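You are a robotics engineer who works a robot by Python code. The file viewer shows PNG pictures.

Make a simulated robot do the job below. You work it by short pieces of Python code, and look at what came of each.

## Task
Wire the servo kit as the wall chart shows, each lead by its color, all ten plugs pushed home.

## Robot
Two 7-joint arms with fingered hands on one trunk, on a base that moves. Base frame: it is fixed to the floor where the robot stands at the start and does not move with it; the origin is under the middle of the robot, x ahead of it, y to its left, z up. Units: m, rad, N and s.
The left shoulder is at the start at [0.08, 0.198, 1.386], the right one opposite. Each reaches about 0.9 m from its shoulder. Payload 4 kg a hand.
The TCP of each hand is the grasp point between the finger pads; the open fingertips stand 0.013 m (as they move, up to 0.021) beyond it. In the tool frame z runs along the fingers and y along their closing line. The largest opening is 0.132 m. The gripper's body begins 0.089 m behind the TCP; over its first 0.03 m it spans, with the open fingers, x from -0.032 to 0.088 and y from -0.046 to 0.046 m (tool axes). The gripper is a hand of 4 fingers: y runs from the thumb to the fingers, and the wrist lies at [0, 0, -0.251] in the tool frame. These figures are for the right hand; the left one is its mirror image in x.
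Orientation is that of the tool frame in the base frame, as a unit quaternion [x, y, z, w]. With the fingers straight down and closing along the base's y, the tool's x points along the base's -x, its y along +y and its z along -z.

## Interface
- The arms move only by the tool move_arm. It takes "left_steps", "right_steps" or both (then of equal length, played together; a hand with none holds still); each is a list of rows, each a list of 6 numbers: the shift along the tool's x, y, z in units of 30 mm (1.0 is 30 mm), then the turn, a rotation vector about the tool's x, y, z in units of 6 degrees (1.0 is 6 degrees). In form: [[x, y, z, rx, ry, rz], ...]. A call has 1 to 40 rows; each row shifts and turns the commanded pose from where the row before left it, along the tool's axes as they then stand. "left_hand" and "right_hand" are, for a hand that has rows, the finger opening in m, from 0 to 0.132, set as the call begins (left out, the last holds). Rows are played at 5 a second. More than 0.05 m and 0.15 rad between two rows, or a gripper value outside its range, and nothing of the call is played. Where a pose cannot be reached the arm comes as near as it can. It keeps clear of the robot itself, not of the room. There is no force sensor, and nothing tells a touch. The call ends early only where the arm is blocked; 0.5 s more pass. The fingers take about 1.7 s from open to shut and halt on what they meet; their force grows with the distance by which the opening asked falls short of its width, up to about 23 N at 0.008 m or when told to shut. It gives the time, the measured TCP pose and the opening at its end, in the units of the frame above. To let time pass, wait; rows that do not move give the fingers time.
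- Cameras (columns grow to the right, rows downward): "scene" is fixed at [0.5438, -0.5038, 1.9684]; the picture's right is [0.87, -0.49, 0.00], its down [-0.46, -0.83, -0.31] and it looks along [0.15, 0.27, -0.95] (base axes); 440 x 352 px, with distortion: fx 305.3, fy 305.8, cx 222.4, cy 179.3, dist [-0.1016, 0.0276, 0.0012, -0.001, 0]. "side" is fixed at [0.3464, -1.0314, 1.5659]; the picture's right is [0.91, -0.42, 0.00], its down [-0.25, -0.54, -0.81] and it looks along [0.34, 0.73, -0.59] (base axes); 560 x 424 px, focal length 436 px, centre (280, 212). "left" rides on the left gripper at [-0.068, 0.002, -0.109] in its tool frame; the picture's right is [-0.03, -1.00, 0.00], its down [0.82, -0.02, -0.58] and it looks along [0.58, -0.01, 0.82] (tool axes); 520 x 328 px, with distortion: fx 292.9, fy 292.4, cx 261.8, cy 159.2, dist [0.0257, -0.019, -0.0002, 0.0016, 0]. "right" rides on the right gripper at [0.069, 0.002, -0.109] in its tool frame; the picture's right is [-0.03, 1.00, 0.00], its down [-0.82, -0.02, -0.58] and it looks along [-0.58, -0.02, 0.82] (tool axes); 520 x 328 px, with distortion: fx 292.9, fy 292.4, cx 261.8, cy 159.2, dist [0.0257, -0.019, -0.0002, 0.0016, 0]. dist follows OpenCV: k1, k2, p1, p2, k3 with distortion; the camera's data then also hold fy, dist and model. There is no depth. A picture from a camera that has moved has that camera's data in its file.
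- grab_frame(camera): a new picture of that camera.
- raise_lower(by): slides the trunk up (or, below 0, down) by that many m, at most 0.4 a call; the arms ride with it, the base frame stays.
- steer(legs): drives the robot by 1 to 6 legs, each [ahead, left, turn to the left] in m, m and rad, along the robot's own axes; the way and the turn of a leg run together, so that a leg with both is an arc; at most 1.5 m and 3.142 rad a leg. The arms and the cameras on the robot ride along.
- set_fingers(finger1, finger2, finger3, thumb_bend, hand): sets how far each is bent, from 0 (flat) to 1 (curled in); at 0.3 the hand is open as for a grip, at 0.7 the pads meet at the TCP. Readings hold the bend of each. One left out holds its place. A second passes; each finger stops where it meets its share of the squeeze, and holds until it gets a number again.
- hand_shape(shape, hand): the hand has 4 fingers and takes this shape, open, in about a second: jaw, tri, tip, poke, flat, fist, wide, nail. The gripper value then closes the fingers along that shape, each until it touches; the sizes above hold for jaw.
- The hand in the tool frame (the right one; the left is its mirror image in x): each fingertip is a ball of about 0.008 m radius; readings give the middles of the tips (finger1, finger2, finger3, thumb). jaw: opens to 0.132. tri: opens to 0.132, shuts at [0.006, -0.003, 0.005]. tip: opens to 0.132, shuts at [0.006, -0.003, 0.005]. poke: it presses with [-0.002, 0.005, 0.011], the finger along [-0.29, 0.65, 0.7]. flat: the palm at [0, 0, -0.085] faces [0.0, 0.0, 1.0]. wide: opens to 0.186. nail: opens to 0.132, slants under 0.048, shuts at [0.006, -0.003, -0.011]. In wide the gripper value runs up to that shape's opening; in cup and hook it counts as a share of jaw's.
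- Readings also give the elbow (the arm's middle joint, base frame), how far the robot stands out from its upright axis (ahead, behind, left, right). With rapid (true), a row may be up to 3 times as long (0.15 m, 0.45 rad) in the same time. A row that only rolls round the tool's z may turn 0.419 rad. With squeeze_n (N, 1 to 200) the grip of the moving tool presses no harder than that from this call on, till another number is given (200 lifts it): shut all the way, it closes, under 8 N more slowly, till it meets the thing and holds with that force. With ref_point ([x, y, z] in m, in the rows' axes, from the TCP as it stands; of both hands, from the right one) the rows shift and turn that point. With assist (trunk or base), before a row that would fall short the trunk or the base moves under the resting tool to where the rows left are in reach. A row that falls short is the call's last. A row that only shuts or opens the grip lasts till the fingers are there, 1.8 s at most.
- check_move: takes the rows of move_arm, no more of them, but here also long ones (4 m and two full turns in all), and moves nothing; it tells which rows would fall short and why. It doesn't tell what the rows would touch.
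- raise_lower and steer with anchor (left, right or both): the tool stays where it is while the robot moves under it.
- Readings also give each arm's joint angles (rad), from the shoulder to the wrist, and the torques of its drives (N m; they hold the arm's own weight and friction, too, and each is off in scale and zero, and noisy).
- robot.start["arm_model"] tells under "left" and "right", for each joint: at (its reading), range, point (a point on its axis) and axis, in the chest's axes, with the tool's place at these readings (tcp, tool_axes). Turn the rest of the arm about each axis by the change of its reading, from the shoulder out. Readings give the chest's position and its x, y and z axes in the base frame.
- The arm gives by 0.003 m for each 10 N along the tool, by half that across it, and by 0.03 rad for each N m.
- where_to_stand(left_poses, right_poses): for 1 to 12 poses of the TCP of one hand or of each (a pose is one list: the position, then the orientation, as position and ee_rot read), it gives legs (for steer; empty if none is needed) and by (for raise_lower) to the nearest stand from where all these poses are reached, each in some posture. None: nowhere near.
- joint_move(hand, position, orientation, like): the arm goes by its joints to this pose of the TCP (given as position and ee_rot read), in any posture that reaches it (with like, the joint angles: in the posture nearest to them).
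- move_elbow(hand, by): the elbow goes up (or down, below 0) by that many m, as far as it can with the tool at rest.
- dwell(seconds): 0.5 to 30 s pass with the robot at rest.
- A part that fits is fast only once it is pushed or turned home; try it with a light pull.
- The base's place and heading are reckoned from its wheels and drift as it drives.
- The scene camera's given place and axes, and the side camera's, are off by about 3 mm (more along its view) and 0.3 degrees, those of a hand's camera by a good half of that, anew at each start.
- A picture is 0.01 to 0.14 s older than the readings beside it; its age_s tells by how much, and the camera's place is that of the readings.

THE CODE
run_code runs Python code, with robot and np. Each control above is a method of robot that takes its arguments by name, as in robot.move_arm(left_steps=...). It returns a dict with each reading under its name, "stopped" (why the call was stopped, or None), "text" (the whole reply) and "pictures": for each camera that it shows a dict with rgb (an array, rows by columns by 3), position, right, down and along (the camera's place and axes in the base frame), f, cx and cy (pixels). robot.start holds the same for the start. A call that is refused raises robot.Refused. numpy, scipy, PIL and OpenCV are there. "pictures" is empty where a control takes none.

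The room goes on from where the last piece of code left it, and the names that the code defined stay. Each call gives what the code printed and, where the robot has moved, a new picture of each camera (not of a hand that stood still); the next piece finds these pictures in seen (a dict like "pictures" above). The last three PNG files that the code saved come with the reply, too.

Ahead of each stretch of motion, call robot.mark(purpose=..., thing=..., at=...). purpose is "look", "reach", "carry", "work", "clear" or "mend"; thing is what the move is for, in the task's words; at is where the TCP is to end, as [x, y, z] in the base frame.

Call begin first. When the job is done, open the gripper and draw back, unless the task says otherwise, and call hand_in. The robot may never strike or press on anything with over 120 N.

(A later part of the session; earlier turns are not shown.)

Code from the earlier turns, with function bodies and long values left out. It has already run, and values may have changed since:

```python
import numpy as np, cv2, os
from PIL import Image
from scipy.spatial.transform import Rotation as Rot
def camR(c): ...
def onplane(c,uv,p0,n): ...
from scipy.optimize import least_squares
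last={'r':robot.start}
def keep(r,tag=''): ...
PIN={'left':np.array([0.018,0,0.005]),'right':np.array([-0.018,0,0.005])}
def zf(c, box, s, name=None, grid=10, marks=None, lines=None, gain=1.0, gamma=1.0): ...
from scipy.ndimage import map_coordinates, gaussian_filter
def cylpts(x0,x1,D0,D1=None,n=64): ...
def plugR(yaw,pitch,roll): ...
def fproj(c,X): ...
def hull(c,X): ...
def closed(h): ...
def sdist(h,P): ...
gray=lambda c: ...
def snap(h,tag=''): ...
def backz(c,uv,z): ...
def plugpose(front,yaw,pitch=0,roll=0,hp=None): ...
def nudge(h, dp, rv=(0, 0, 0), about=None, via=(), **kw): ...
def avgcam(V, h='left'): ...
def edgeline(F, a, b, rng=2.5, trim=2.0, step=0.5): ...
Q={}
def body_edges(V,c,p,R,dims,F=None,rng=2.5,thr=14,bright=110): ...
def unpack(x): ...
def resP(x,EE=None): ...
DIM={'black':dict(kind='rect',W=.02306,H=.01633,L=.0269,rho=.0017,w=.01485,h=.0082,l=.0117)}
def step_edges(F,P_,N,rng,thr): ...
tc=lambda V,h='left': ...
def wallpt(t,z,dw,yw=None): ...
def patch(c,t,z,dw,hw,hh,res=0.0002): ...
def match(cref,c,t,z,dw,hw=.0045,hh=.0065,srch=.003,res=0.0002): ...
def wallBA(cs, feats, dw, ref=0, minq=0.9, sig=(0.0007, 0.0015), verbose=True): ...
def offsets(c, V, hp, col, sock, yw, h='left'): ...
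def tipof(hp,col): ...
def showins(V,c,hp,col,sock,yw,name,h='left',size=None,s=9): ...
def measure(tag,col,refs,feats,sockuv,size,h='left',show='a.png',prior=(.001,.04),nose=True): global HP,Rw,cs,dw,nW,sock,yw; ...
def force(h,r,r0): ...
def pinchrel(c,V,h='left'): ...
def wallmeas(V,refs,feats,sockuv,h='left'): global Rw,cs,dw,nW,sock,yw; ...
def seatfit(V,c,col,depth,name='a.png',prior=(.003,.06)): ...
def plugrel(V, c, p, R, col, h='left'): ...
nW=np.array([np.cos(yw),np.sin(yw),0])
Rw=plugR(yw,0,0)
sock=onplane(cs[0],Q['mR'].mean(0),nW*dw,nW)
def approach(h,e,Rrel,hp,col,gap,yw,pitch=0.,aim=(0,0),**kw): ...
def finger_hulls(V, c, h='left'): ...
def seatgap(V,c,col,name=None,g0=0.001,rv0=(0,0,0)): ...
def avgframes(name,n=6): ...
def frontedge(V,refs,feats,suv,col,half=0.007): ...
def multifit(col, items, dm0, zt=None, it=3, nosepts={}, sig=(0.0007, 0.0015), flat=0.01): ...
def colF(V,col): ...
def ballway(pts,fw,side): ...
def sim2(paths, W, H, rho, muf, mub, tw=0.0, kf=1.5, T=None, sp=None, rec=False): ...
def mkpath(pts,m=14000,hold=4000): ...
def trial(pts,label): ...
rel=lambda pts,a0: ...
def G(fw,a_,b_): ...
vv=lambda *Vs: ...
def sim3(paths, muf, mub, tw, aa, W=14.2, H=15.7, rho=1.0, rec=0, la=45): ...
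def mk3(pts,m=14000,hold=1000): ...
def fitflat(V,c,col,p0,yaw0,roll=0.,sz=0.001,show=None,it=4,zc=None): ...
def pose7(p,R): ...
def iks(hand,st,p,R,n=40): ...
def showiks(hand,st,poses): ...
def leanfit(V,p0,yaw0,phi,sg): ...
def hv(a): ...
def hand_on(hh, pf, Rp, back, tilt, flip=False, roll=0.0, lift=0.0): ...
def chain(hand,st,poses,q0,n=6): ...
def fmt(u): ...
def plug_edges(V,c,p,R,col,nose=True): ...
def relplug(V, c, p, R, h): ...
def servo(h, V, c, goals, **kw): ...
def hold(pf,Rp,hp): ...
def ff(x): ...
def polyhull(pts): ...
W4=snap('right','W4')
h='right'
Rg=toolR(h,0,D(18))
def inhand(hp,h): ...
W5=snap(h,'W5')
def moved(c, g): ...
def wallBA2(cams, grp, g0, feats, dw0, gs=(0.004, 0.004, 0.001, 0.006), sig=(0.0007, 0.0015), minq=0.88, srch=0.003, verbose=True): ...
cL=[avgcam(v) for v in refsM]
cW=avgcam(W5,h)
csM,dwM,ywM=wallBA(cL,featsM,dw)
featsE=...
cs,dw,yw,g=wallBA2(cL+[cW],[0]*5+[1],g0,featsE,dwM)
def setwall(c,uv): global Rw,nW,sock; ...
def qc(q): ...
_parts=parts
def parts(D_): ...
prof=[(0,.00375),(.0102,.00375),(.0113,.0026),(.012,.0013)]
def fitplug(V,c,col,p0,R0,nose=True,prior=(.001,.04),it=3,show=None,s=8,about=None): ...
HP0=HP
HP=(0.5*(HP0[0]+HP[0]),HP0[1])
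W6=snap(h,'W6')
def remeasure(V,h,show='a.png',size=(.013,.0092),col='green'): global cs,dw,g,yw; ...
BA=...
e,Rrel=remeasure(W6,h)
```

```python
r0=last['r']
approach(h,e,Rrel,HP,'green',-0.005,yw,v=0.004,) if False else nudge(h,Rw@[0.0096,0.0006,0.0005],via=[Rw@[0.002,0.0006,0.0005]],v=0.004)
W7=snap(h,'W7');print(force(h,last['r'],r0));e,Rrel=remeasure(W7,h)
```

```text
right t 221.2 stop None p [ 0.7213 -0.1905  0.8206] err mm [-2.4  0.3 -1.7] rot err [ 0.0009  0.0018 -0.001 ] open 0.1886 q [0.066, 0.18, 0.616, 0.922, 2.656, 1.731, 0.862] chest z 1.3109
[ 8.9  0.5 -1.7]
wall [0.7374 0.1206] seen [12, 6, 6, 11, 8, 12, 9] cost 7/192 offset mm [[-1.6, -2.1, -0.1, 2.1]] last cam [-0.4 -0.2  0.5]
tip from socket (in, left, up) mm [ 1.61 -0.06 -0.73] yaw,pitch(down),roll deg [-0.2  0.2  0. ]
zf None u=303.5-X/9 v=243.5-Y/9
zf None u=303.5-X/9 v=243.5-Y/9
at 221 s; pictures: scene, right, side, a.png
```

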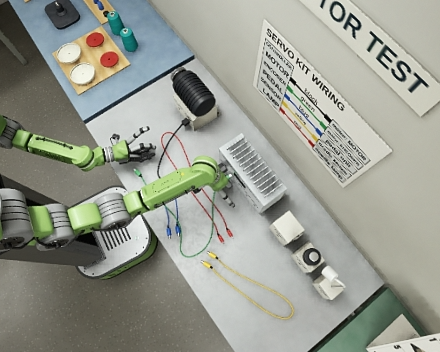

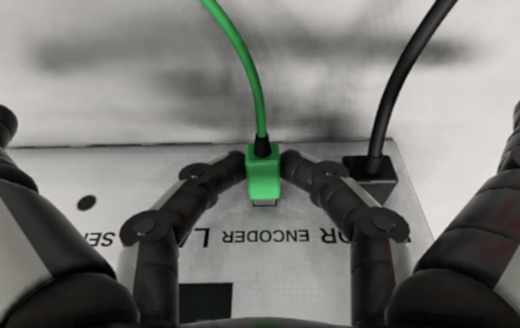

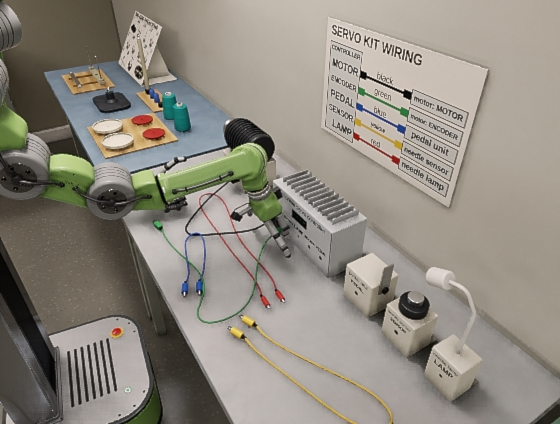

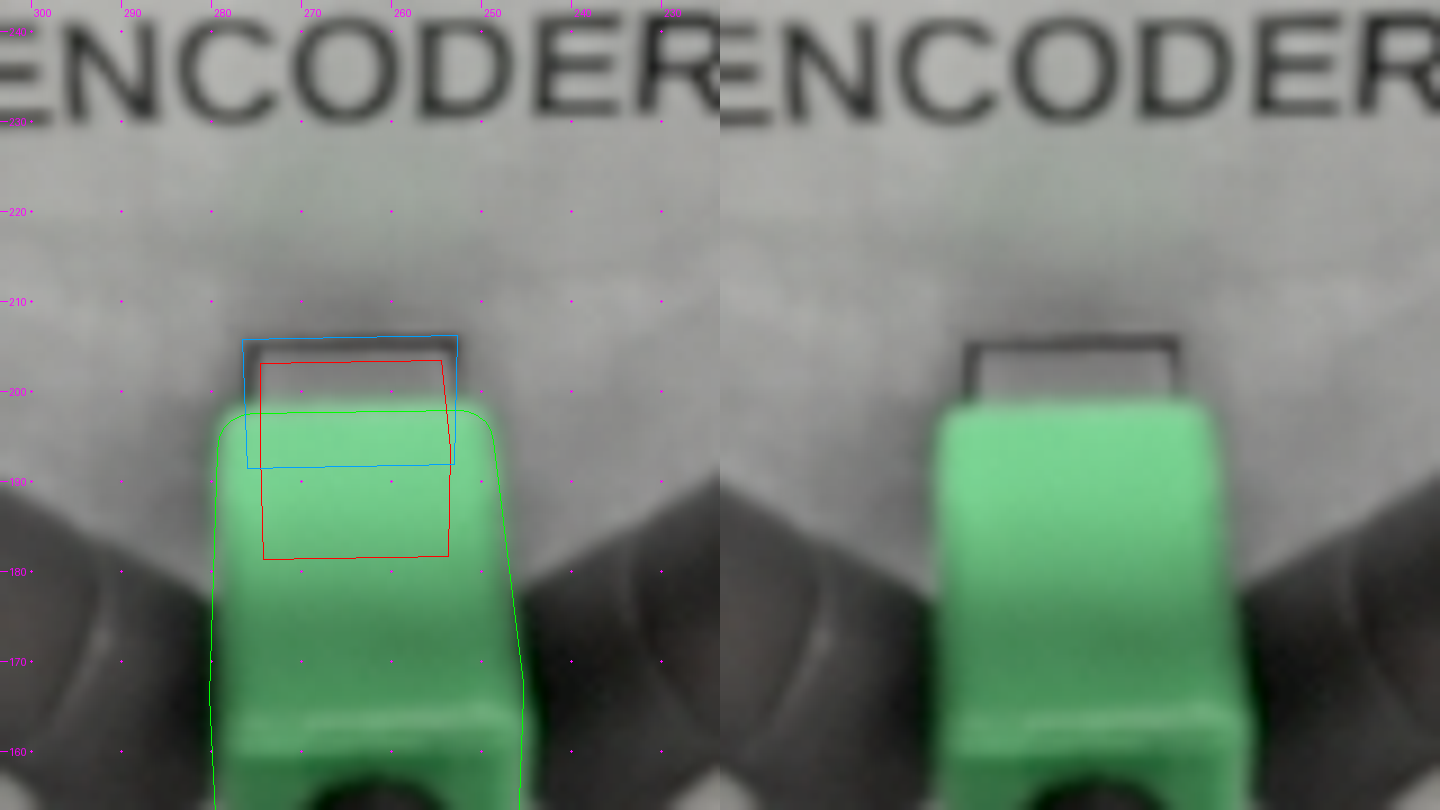

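```python
V82=snap('left','V82');zf(V82,(255,135,325,205),12,'b.png',gamma=.7)
def avgsnap(h,tag,n=5):
    V=snap(h,tag);V['rgb']=np.mean([V['rgb'].astype(float)]+[robot.grab_frame(camera=h)['pictures'][h]['rgb'].astype(float) for _ in range(n-1)],0).round().astype(np.uint8);return V
W7=avgsnap(h,'W7')
Image.fromarray(np.hstack([np.array(zf(V,(225,125,300,220),8,None,gamma=.7)) for V in (W6,W7)])).save('a.png')
print(last['r']['right_fingertips'][1:3])
HP1=fitplug(W7,tc(W7,h),'green',*HP,prior=(.0015,.1),nose=False,show='c.png');inhand(HP1,h);_=offsets(cs[-1],W7,HP1,'green',sock,yw,h)
```

```text
zf b.png u=324.5-X/12 v=204.5-Y/12
zf None u=299.5-X/8 v=219.5-Y/8
zf None u=299.5-X/8 v=219.5-Y/8
[[-0.0178, 0.0138, 0.0062], [-0.0182, -0.0133, 0.0058]]
plug fit: pts 90 0 rms px 0.23 bias -0.40 change mm [ 0.67 -0.17  0.83] deg [ -0.6 -10.7   0.9]
zf c.png u=307.5-X/8 v=233.5-Y/8
pinch in plug [-16.7  -0.1  -0.1] plug ypr in hand [ 1.1  5.5 -0.1]
tip from socket (in, left, up) mm [0.7  0.24 3.69] yaw,pitch(down),roll deg [  0.8 -10.6  -0.7]
at 221 s; pictures: b.png, a.png, c.png
```

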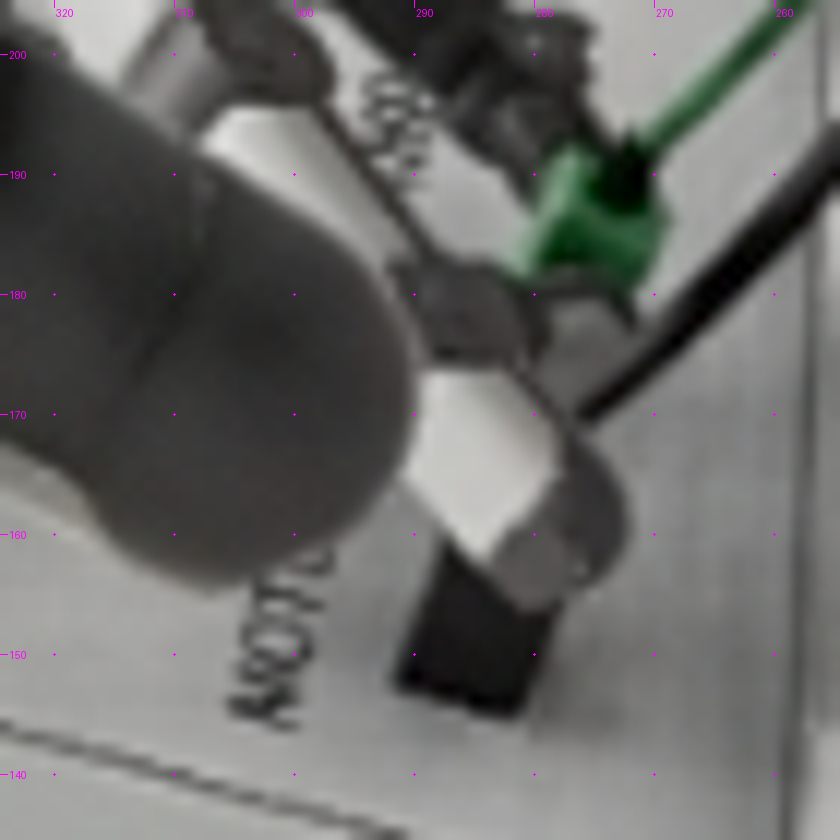

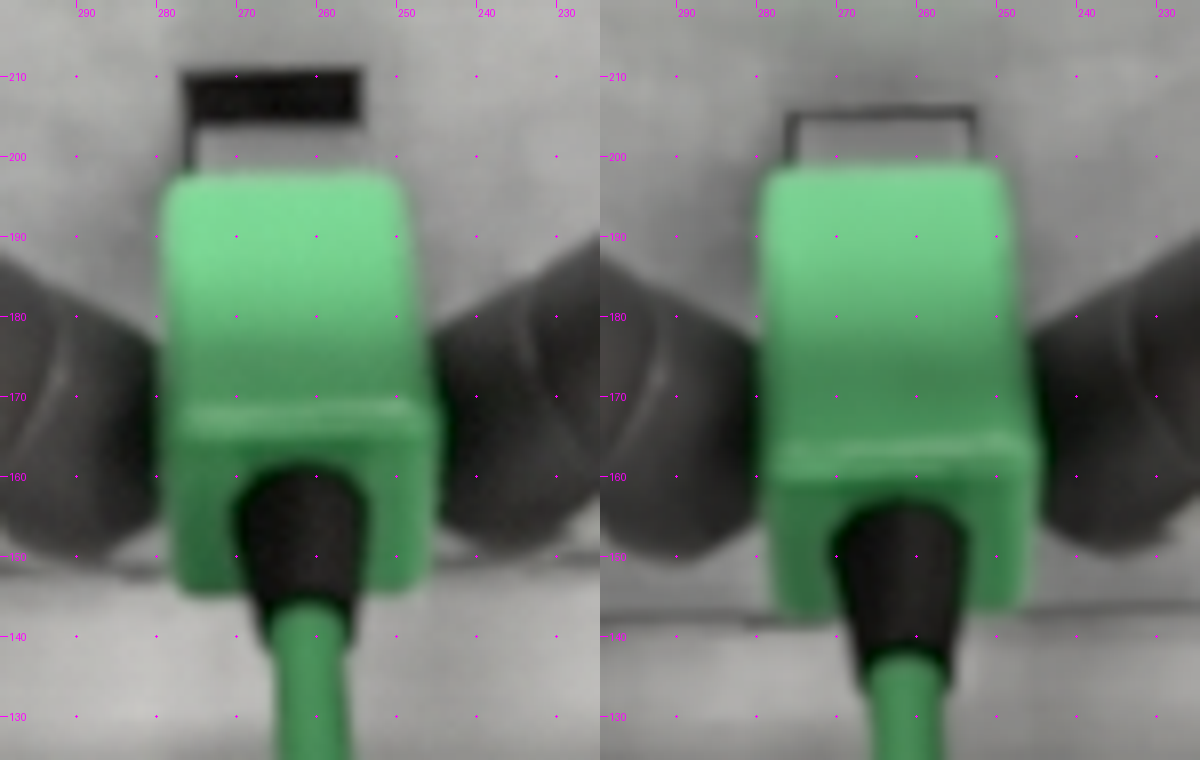

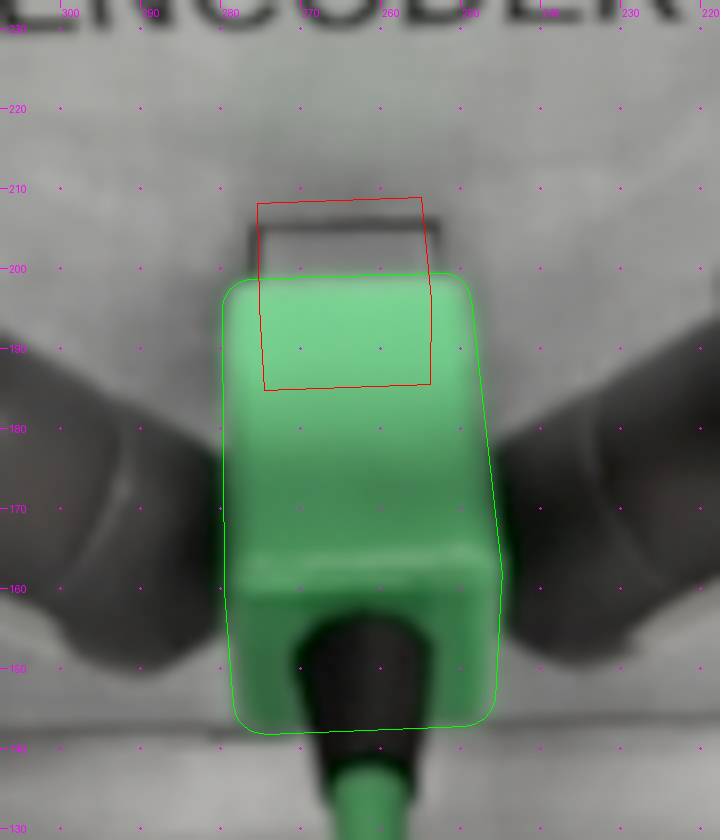

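```python
def infit(V,c,col,h,g0=0.006,rv0=(0,0,0),name=None,pr=(.05,.2,.05)):
    # plug whose nose passes through the socket's mouth: gap and angles from its outline
    B,Nn=parts(DIM[col]);x=np.r_[g0,0,0,rv0,-.3]
    def mk(x): R=Rw@Rot.from_rotvec(x[3:6]).as_matrix();return sock+Rw@[0,x[1],x[2]]-R@[x[0],0,0],R
    for _ in range(5):
        E,_n=plug_edges(V,c,*mk(x),col,False)
        s=least_squares(lambda x:np.r_[(sdist(hull(c,mk(x)[0]+B@mk(x)[1].T),E)-x[6])/1.0,x[1]/.0005,x[2]/.0002,(x[3:6]-rv0)/np.array(pr),x[6]/.5],x,x_scale=1e-3,loss='soft_l1');x=s.x
    p,R=mk(x);Rt=camR(c).T@camR(tc(V,h));pt=c['position']-Rt@tc(V,h)['position'];hp=(Rt.T@(p-pt),Rt.T@R)
    print('gap mm %.2f side %.2f up %.2f bias %.2f'%(*(1e3*x[:3]),x[6]),'roll,pitch,yaw',np.round(np.degrees(x[3:6]),1),'pts',len(E),'rms %.2f'%np.sqrt(np.mean(s.fun[:-6]**2)));inhand(hp,h);o_=pinchrel(c,V,h)
    if name:
        u=fproj(c,p+R@[-.008,0,0])[0].astype(int);zf(V,(u[0]-45,u[1]-50,u[0]+45,u[1]+45),8,name,gamma=.6,lines=[closed(hull(c,p+B@R.T))])
    return x,hp,o_
x_,hp_,o_=infit(W7,cs[-1],'green',h,0.008,(0,-0.15,0),'a.png')
```

```text
gap mm 6.03 side 0.07 up 0.02 bias 0.34 roll,pitch,yaw [ -0.5 -15.7   0.9] pts 87 rms 0.26
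pinch in plug [-20.9   0.1   5.7] plug ypr in hand [ 1.3  0.4 -0. ]
pinch from socket (in,left,up) mm [-27.5  -0.2  -1.7] tilt 16.1 roll -0.2 yaw -0.4
zf a.png u=307.5-X/8 v=223.5-Y/8
at 221 s; pictures: a.png
```

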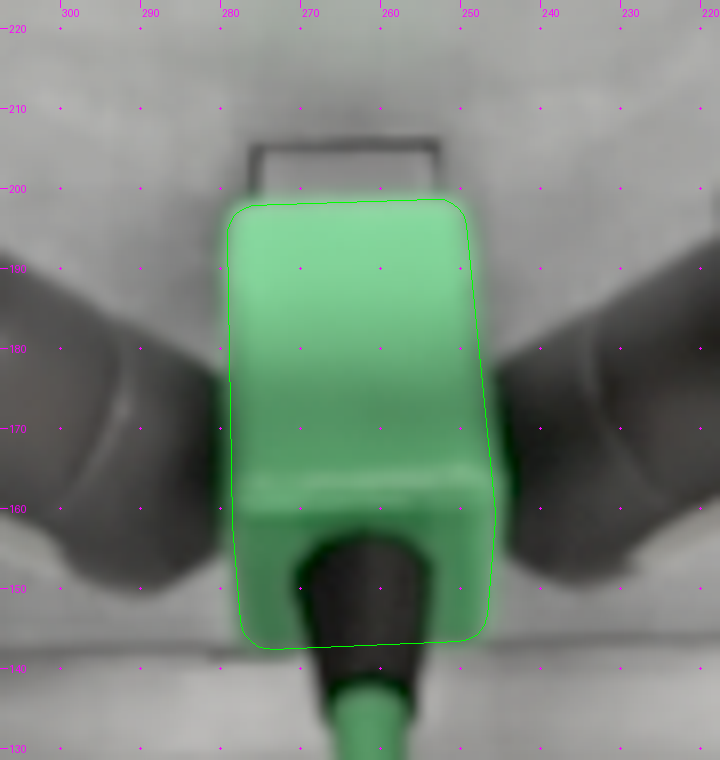

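```python
nudge(h,Rw@[0.0,0.0,0.003],v=0.003)
W8=avgsnap(h,'W8',3);print(force(h,last['r'],r0));e,Rrel=remeasure(W8,h,show=None)
Image.fromarray(np.hstack([np.array(zf(V,(225,125,300,220),8,None,gamma=.7)) for V in (W7,W8)])).save('a.png');_=pinchrel(cs[-1],W8,h)
```

```text
right t 221.8 stop None p [ 0.7228 -0.1922  0.8221] err mm [-0.9 -1.4 -3.2] rot err [0.0026 0.0019 0.0013] open 0.1886 q [0.068, 0.183, 0.62, 0.92, 2.655, 1.737, 0.859] chest z 1.3107
[ 4.6 -0.3  0.9]
wall [0.7374 0.1198] seen [12, 6, 6, 11, 8, 12, 8] cost 7/190 offset mm [[-1.1, -1.8, 0.0, 2.2]] last cam [-0.1 -0.   0.6]
tip from socket (in, left, up) mm [ 3.94 -0.3   1.33] yaw,pitch(down),roll deg [-0.   0.1  0.1]
zf None u=299.5-X/8 v=219.5-Y/8
zf None u=299.5-X/8 v=219.5-Y/8
pinch from socket (in,left,up) mm [-25.1  -0.5   0.3] tilt 16.1 roll -0.1 yaw -0.2
at 222 s; pictures: scene, side, a.png
```

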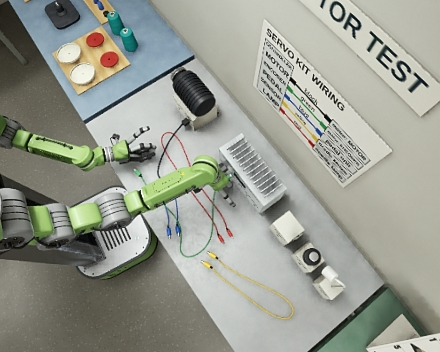

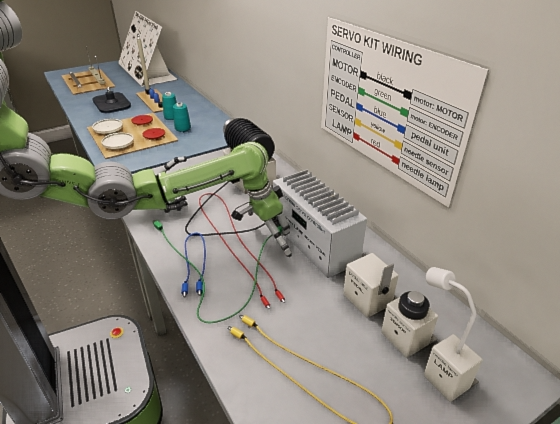

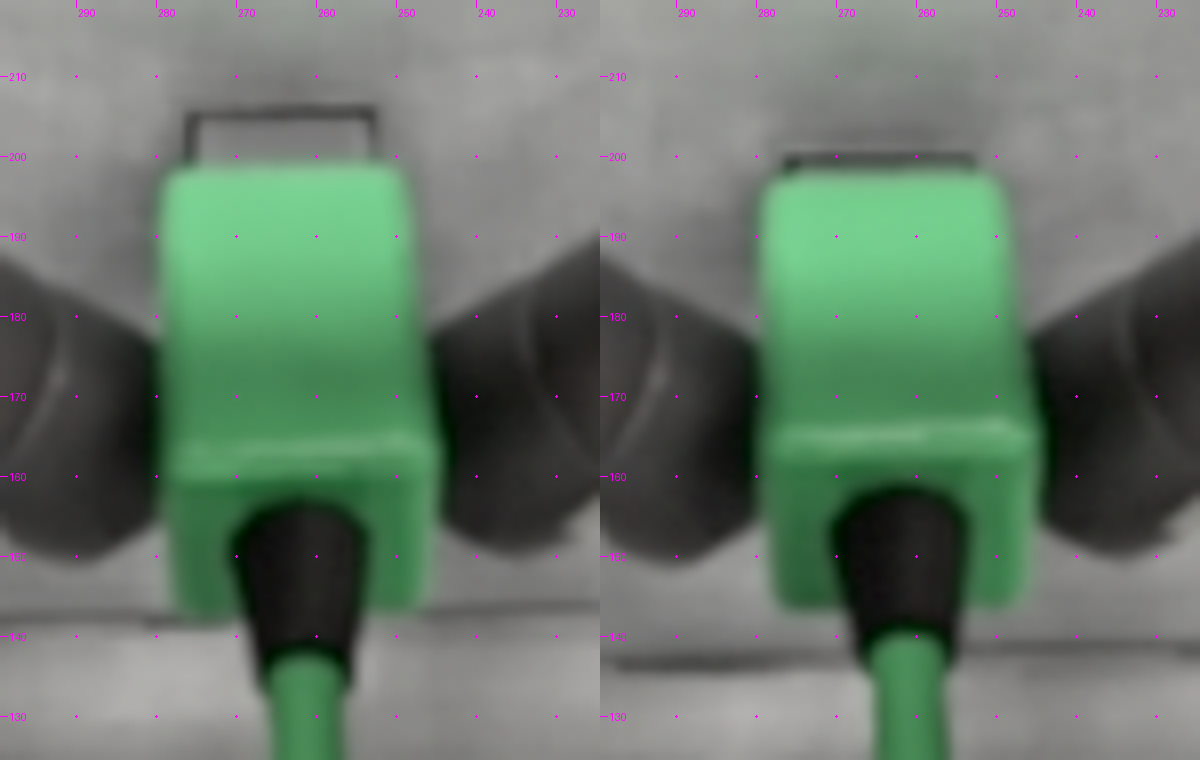

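```python
nudge(h,Rw@[0.0075,0.0003,0.001],via=[Rw@[0.002,0.0003,0.001]],v=0.003)
W9=avgsnap(h,'W9',3);print(force(h,last['r'],r0),last['r']['right_fingertips'][1:3]);e,Rrel=remeasure(W9,h,show=None)
Image.fromarray(np.hstack([np.array(zf(V,(225,125,300,220),8,None,gamma=.7)) for V in (W8,W9)])).save('a.png');_=pinchrel(cs[-1],W9,h)
```

```text
right t 223.1 stop None p [ 0.7284 -0.1901  0.8235] err mm [-2.7 -0.5 -2.8] rot err [0.0026 0.0019 0.0013] open 0.1886 q [0.063, 0.213, 0.606, 0.897, 2.656, 1.73, 0.864] chest z 1.3107
[6.2 0.4 0.9] [[-0.0183, 0.0124, 0.0059], [-0.0182, -0.0133, 0.0058]]
wall [0.7373 0.1199] seen [12, 6, 6, 11, 8, 12, 8] cost 7/190 offset mm [[-1.0, -1.8, 0.1, 1.8]] last cam [-0.  -0.1  0.7]
tip from socket (in, left, up) mm [9.92 0.09 2.79] yaw,pitch(down),roll deg [-0.   0.2  0.1]
zf None u=299.5-X/8 v=219.5-Y/8
zf None u=299.5-X/8 v=219.5-Y/8
pinch from socket (in,left,up) mm [-19.2  -0.1   1.8] tilt 16.0 roll -0.1 yaw -0.3
at 223 s; pictures: scene, right, side, a.png
```

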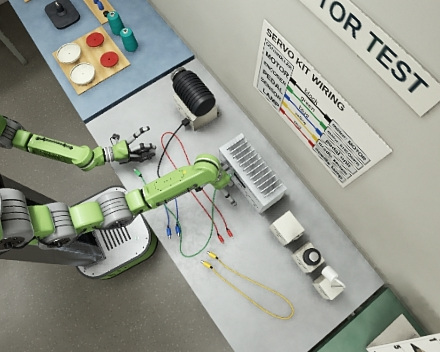

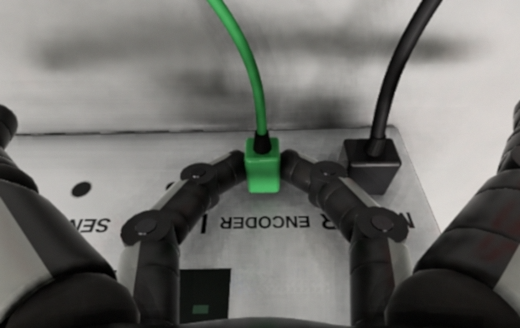

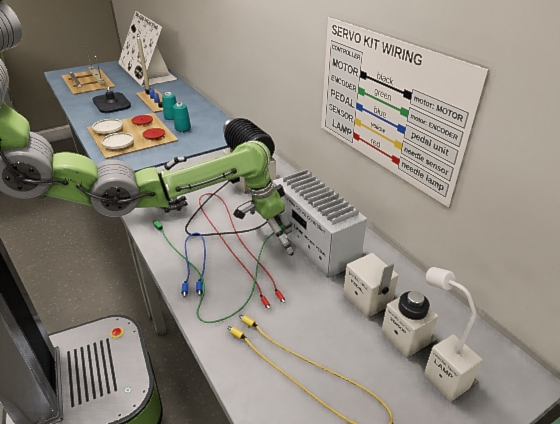

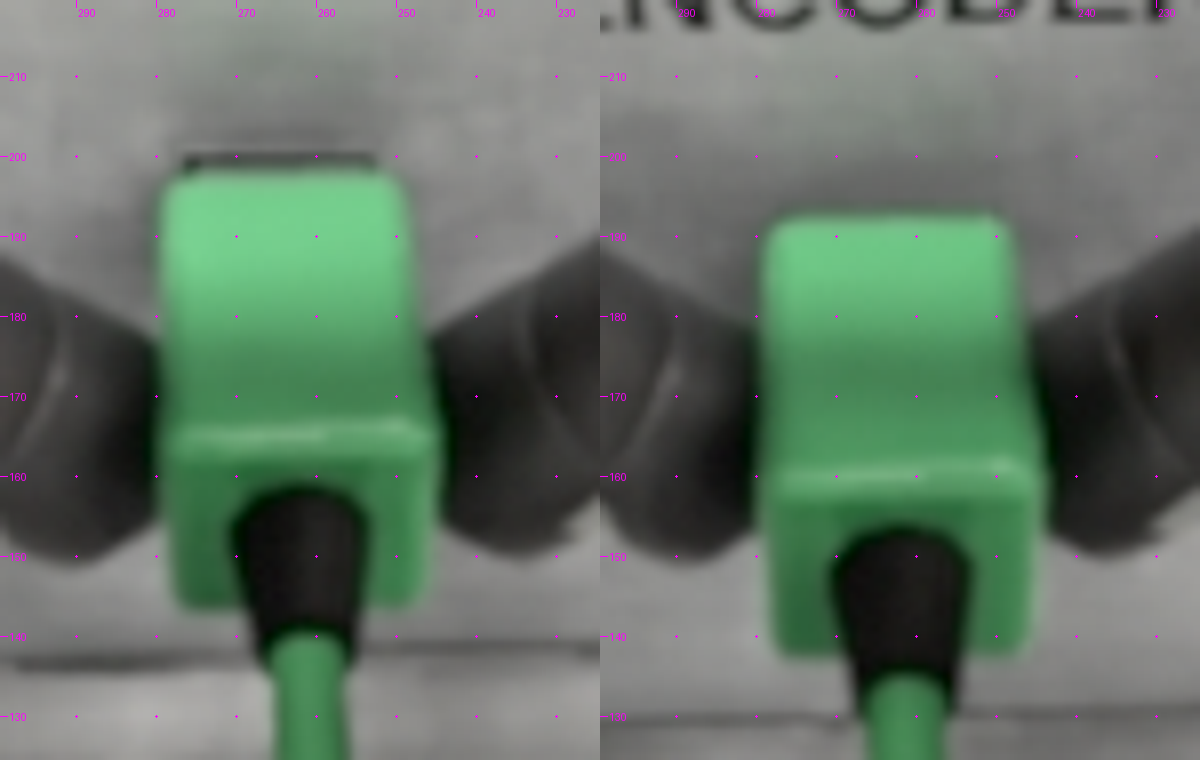

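```python
x_,hp_,o_=infit(W9,cs[-1],'green',h,0.003,(0,0,0),'a.png',pr=(.03,.03,.03))
def fedge(V,c,col,half=0.005):
    D_=DIM[col];z=sock[2]+D_['H']/2-0.3*D_['rho'];best=None
    for g_ in (0.0005,0.003,0.006):
        a,b=fproj(c,[sock+Rw@[-0.3*D_['rho']-g_,s_*half,D_['H']/2-0.3*D_['rho']] for s_ in(1,-1)])
        F=gray(V) if col=='black' else colF(V,col);E=edgeline(F,a,b,rng=2.5,trim=0)
        if len(E):
            sc=np.mean(np.abs(map_coordinates(F,[E[:,1]+1.5,E[:,0]],order=1)-map_coordinates(F,[E[:,1]-1.5,E[:,0]],order=1)))
            if best is None or sc>best[0]: best=(sc,E)
    X=backz(c,best[1],z);g_=np.median((sock-X)@nW)-0.3*D_['rho'];print(col,'front edge gap mm %.2f'%(1e3*g_));return g_
fedge(W9,cs[-1],'green')
# the seated black plug beside it as a gauge
sE_=sock.copy();sock=sE_+0.0497*Rw[:,1];fedge(W9,cs[-1],'black',0.004);x2=seatgap(W9,cs[-1],'black','b.png');sock=sE_
```

```text
gap mm 1.82 side 0.00 up 0.02 bias -0.01 roll,pitch,yaw [ 0.2 -5.9  0.3] pts 82 rms 0.22
pinch in plug [-17.   -0.    3.8] plug ypr in hand [ 0.6 10.1  0.5]
pinch from socket (in,left,up) mm [-19.2  -0.1   1.8] tilt 16.0 roll -0.1 yaw -0.3
zf a.png u=307.5-X/8 v=217.5-Y/8
green front edge gap mm 2.86
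black front edge gap mm 0.95
gap mm -0.00 side 0.41 roll,pitch,yaw [-0.5 -0.5 -1.4] pts 112
zf b.png u=410.5-X/8 v=218.5-Y/8
at 223 s; pictures: a.png, b.png
```

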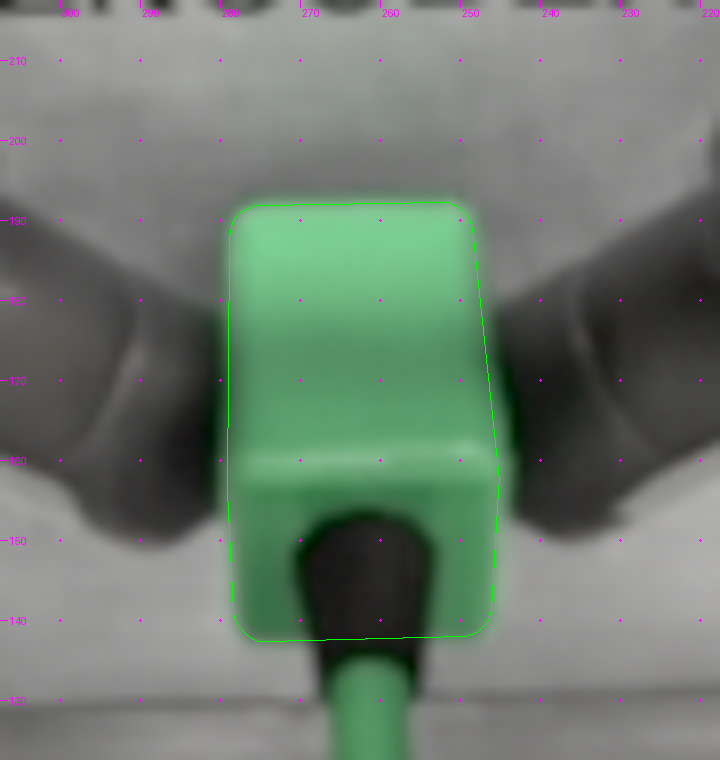

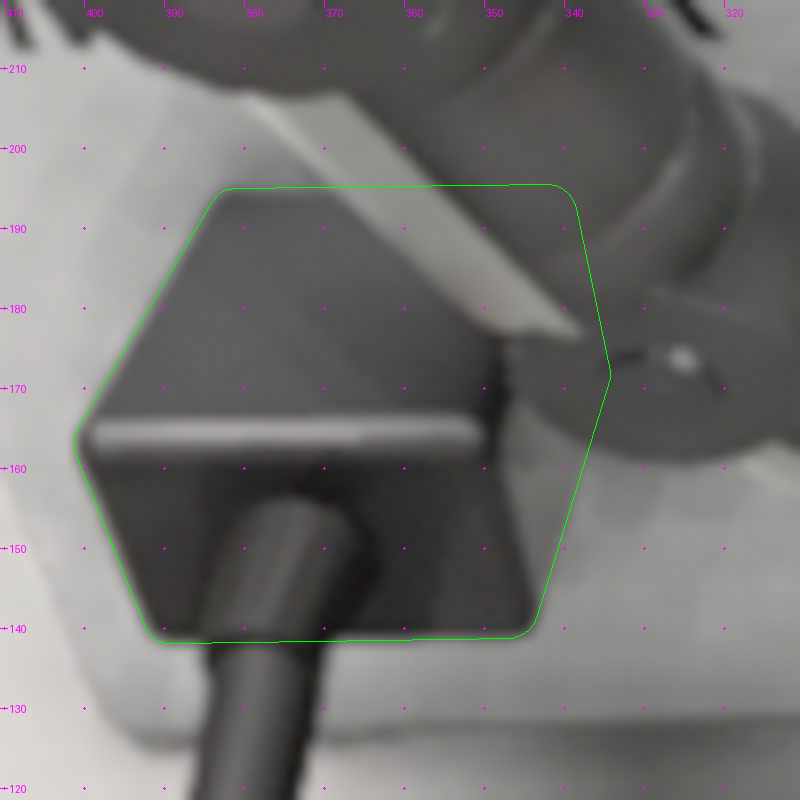

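```python
nudge(h,Rw@[-0.0025,0,-0.0008],v=0.003)
r=keep(robot.set_fingers(finger2=0.645,finger3=0.635,hand=h));print(r['right_fingertips'][1:3])
nudge(h,Rw@[-0.0205,0,-0.0008],v=0.008)
r=keep(robot.set_fingers(finger2=0.688,finger3=0.688,hand=h));print(r['right_fingertips'][1:3]);r0=r
W10=avgsnap(h,'W10',3);e,Rrel=remeasure(W10,h,show=None);o_=pinchrel(cs[-1],W10,h);fedge(W10,cs[-1],'green')
zf(W10,(205,125,320,240),7,'a.png',gamma=.7)
```

```text
right t 223.7 stop None p [ 0.7291 -0.1895  0.8236] err mm [ 0.5  0.4 -1.9] rot err [-0.0012 -0.0026  0.0008] open 0.1886 q [0.065, 0.204, 0.609, 0.906, 2.656, 1.73, 0.864] chest z 1.3107
[[-0.0185, 0.0148, 0.0065], [-0.0181, -0.018, 0.0061]]
right t 226.3 stop None p [ 0.7088 -0.1914  0.8246] err mm [ 0.5  0.9 -0.1] rot err [ 0.0008 -0.0025  0.0011] open 0.1886 q [0.072, 0.11, 0.658, 0.981, 2.641, 1.768, 0.841] chest z 1.3112
[[-0.0181, 0.0112, 0.0046], [-0.0182, -0.0091, 0.0052]]
wall [0.7374 0.12  ] seen [12, 6, 6, 11, 8, 12, 9] cost 7/192 offset mm [[-1.6, -2.0, 0.1, 2.3]] last cam [-0.5 -0.2  0.7]
tip from socket (in, left, up) mm [-11.25   0.61   2.55] yaw,pitch(down),roll deg [-0.1  0.   0. ]
pinch from socket (in,left,up) mm [-40.3   0.4   1.5] tilt 16.2 roll -0.2 yaw -0.3
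green front edge gap mm 2.85
zf a.png u=319.5-X/7 v=239.5-Y/7
at 228 s; pictures: scene, right, side, a.png
```

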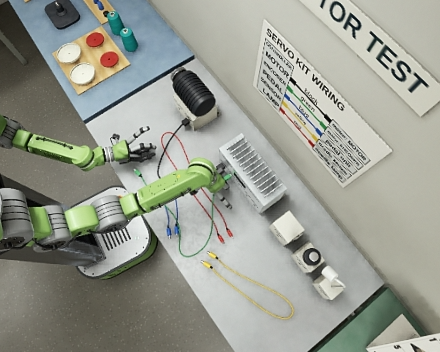

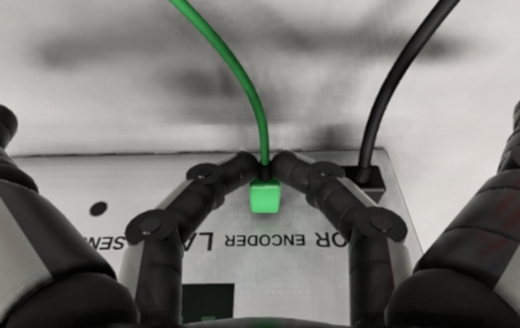

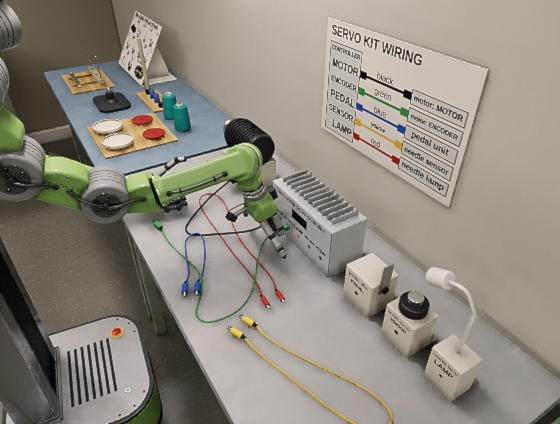

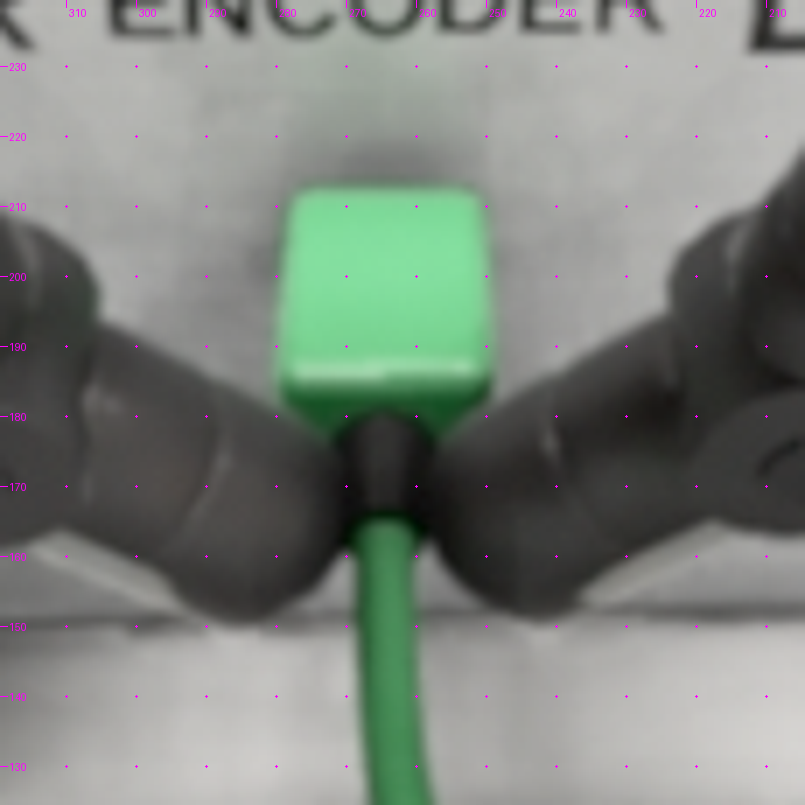

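```python
nudge(h,Rw@[0.013,0,-0.0006],via=[Rw@[0.003,0,-0.0006]],v=0.003)
W11=avgsnap(h,'W11',3);print(force(h,last['r'],r0),last['r']['right_fingertips'][1:3]);e,Rrel=remeasure(W11,h,show=None);o_=pinchrel(cs[-1],W11,h);fedge(W11,cs[-1],'green')
zf(W11,(205,125,320,240),7,'a.png',gamma=.7)
```

```text
right t 229.4 stop None p [ 0.721  -0.1899  0.8225] err mm [-0.2  0.9 -1.6] rot err [ 0.0007 -0.0005  0.0011] open 0.1886 q [0.066, 0.175, 0.621, 0.93, 2.653, 1.74, 0.857] chest z 1.31
[ 1.  -0.2  1.9] [[-0.0176, 0.0129, 0.0057], [-0.0178, -0.0138, 0.0048]]
wall [0.7373 0.1207] seen [12, 6, 6, 11, 8, 12, 9] cost 7/192 offset mm [[-1.6, -2.2, -0.0, 1.8]] last cam [-0.4 -0.3  0.3]
tip from socket (in, left, up) mm [1.54 0.39 1.3 ] yaw,pitch(down),roll deg [-0.   0.1  0.1]
pinch from socket (in,left,up) mm [-27.5   0.2   0.3] tilt 16.1 roll -0.2 yaw -0.3
green front edge gap mm 2.79
zf a.png u=319.5-X/7 v=239.5-Y/7
at 229 s; pictures: scene, right, side, a.png
```

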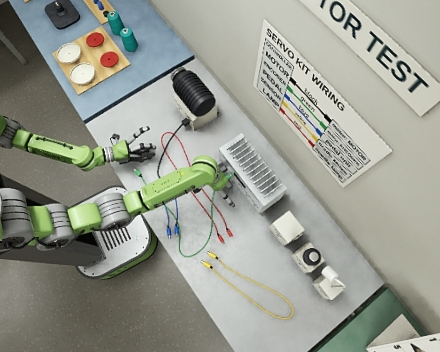

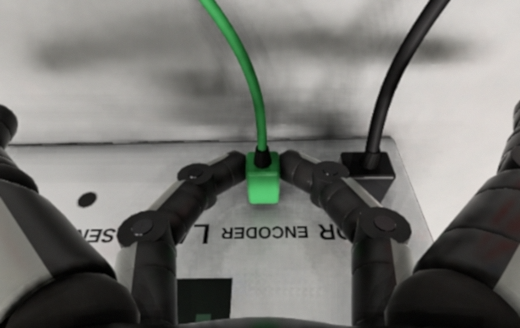

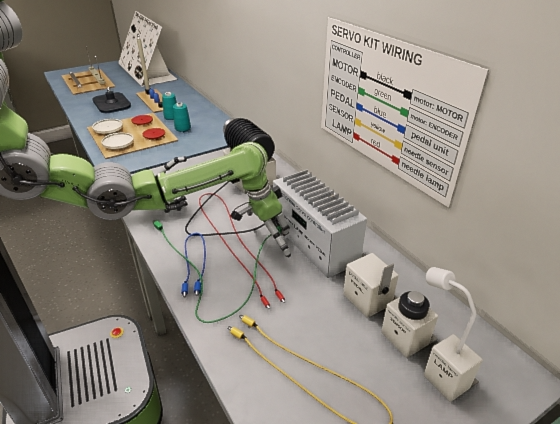

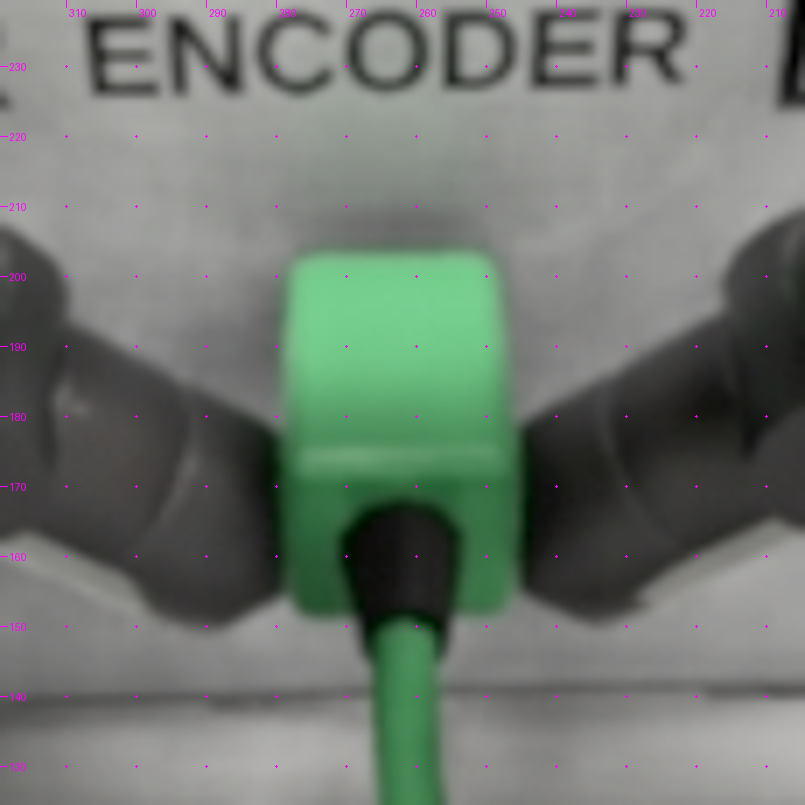

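```python
robot.mark(purpose='mend',thing='green plug',at=[0.713,-0.191,0.821])
r=keep(robot.set_fingers(finger2=0.645,finger3=0.64,hand=h))
nudge(h,Rw@[-0.011,0,-0.0022],v=0.006)
r=keep(robot.set_fingers(finger2=0.715,finger3=0.715,hand=h));print(r['right_fingertips'][1:3],r['right_bend'],force(h,r,r0))
W12=avgsnap(h,'W12',3);e,Rrel=remeasure(W12,h,show=None);o_=pinchrel(cs[-1],W12,h);fedge(W12,cs[-1],'green')
zf(W12,(205,125,320,240),7,'a.png',gamma=.6)
```

```text
right t 231.7 stop None p [ 0.7104 -0.1919  0.8204] err mm [ 0.1  0.2 -1.5] rot err [-0.0008 -0.0046 -0.0012] open 0.1886 q [0.072, 0.124, 0.642, 0.972, 2.649, 1.752, 0.848] chest z 1.3111
[[-0.018, 0.0131, 0.0067], [-0.018, -0.0128, 0.0053]] [0.01, 0.66, 0.67, 0.0] [-2.7 -0.3  2.1]
wall [0.7374 0.12  ] seen [12, 6, 6, 11, 8, 12, 9] cost 6/192 offset mm [[-1.3, -2.1, 0.0, 1.6]] last cam [-0.2 -0.3  0.5]
tip from socket (in, left, up) mm [-8.79  0.32 -0.49] yaw,pitch(down),roll deg [-0.1 -0.   0. ]
pinch from socket (in,left,up) mm [-37.9   0.1  -1.6] tilt 16.3 roll -0.2 yaw -0.4
green front edge gap mm 3.06
zf a.png u=319.5-X/7 v=239.5-Y/7
at 233 s; pictures: scene, right, side, a.png
```

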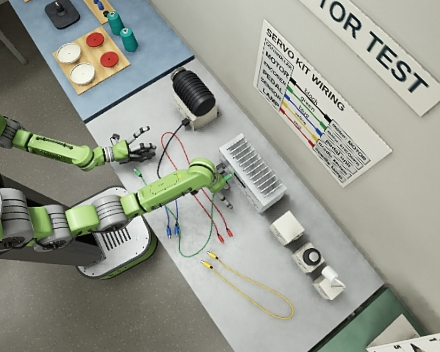

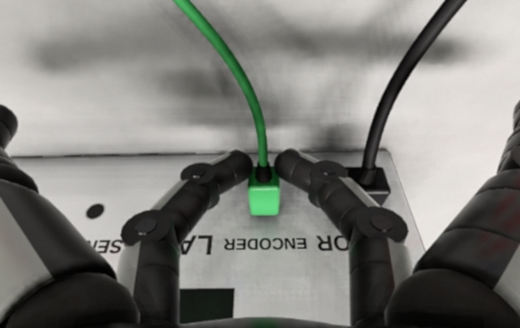

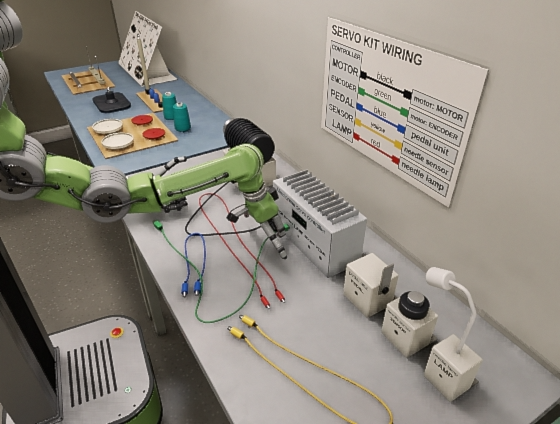

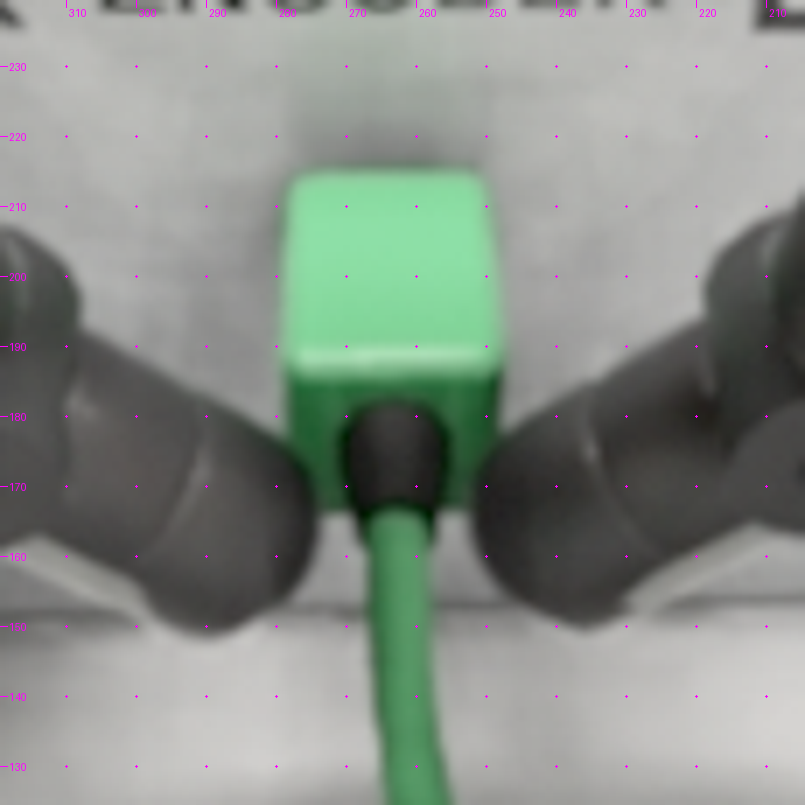

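```python
nudge(h,Rw@[-0.0025,0,0.0003],v=0.003,pad=1);print(last['r']['right_fingertips'][1:3],last['r']['right_bend'],force(h,last['r'],r0))
W13=avgsnap(h,'W13',3);e,Rrel=remeasure(W13,h,show=None);o_=pinchrel(cs[-1],W13,h);fedge(W13,cs[-1],'green')
zf(W13,(205,125,320,240),7,'a.png',gamma=.6)
```

```text
right t 233.7 stop None p [ 0.7069 -0.1915  0.8208] err mm [-0.9  0.9 -1.4] rot err [ 0.001  -0.0005 -0.0009] open 0.1886 q [0.073, 0.112, 0.649, 0.979, 2.646, 1.759, 0.843] chest z 1.3111
[[-0.0178, 0.0087, 0.0058], [-0.0174, -0.0096, 0.0062]] [0.01, 0.69, 0.69, 0.0] [-0.7 -0.6  1.4]
wall [0.7373 0.1196] seen [12, 6, 6, 11, 8, 12, 9] cost 7/192 offset mm [[-1.0, -2.2, -0.0, 2.4]] last cam [-0.  -0.5  0.4]
tip from socket (in, left, up) mm [-11.63  -0.07  -0.84] yaw,pitch(down),roll deg [-0.1  0.1  0. ]
pinch from socket (in,left,up) mm [-40.7  -0.3  -1.9] tilt 16.2 roll -0.2 yaw -0.3
green front edge gap mm 2.86
zf a.png u=319.5-X/7 v=239.5-Y/7
at 234 s; pictures: scene, right, side, a.png
```

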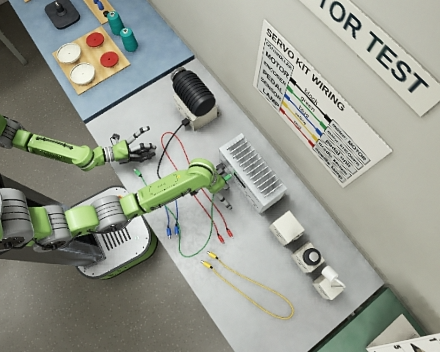

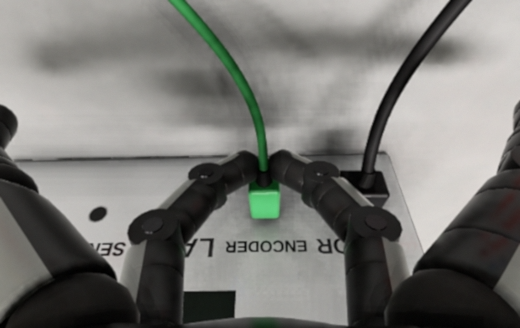

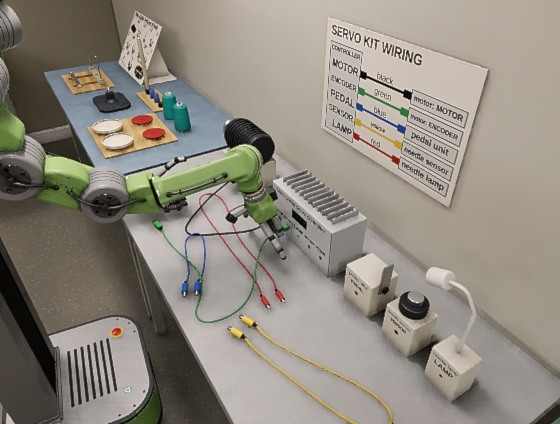

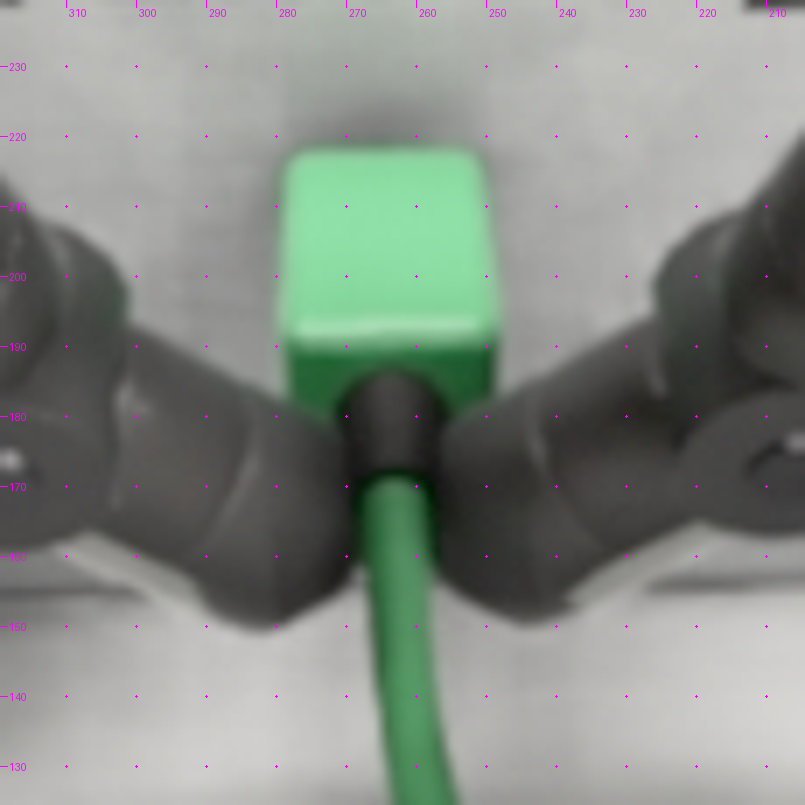

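```python
r0=last['r'];robot.mark(purpose='work',thing='green plug',at=[0.716,-0.191,0.821])
nudge(h,Rw@[0.008,0.0002,0.0002],v=0.003);print(last['r']['right_fingertips'][1:3],force(h,last['r'],r0))
W14=avgsnap(h,'W14',3);e,Rrel=remeasure(W14,h,show=None);o_=pinchrel(cs[-1],W14,h);fedge(W14,cs[-1],'green')
zf(W14,(205,125,320,240),7,'a.png',gamma=.6)
```

```text
right t 234.9 stop None p [ 0.7115 -0.1909  0.8208] err mm [-4.2  0.3 -1.6] rot err [0.0025 0.0038 0.0013] open 0.1886 q [0.068, 0.143, 0.632, 0.955, 2.649, 1.751, 0.853] chest z 1.3108
[[-0.0179, 0.0091, 0.0052], [-0.0178, -0.0091, 0.0056]] [6.6 0.9 1.2]
wall [0.7374 0.1201] seen [12, 6, 6, 11, 8, 12, 9] cost 6/192 offset mm [[-1.4, -2.1, -0.3, 1.9]] last cam [-0.3 -0.3  0.1]
tip from socket (in, left, up) mm [-7.04  0.61 -1.71] yaw,pitch(down),roll deg [-0.1  0.3  0.1]
pinch from socket (in,left,up) mm [-36.1   0.4  -2.6] tilt 16.0 roll -0.1 yaw -0.3
green front edge gap mm -0.13
zf a.png u=319.5-X/7 v=239.5-Y/7
at 235 s; pictures: scene, right, side, a.png
```

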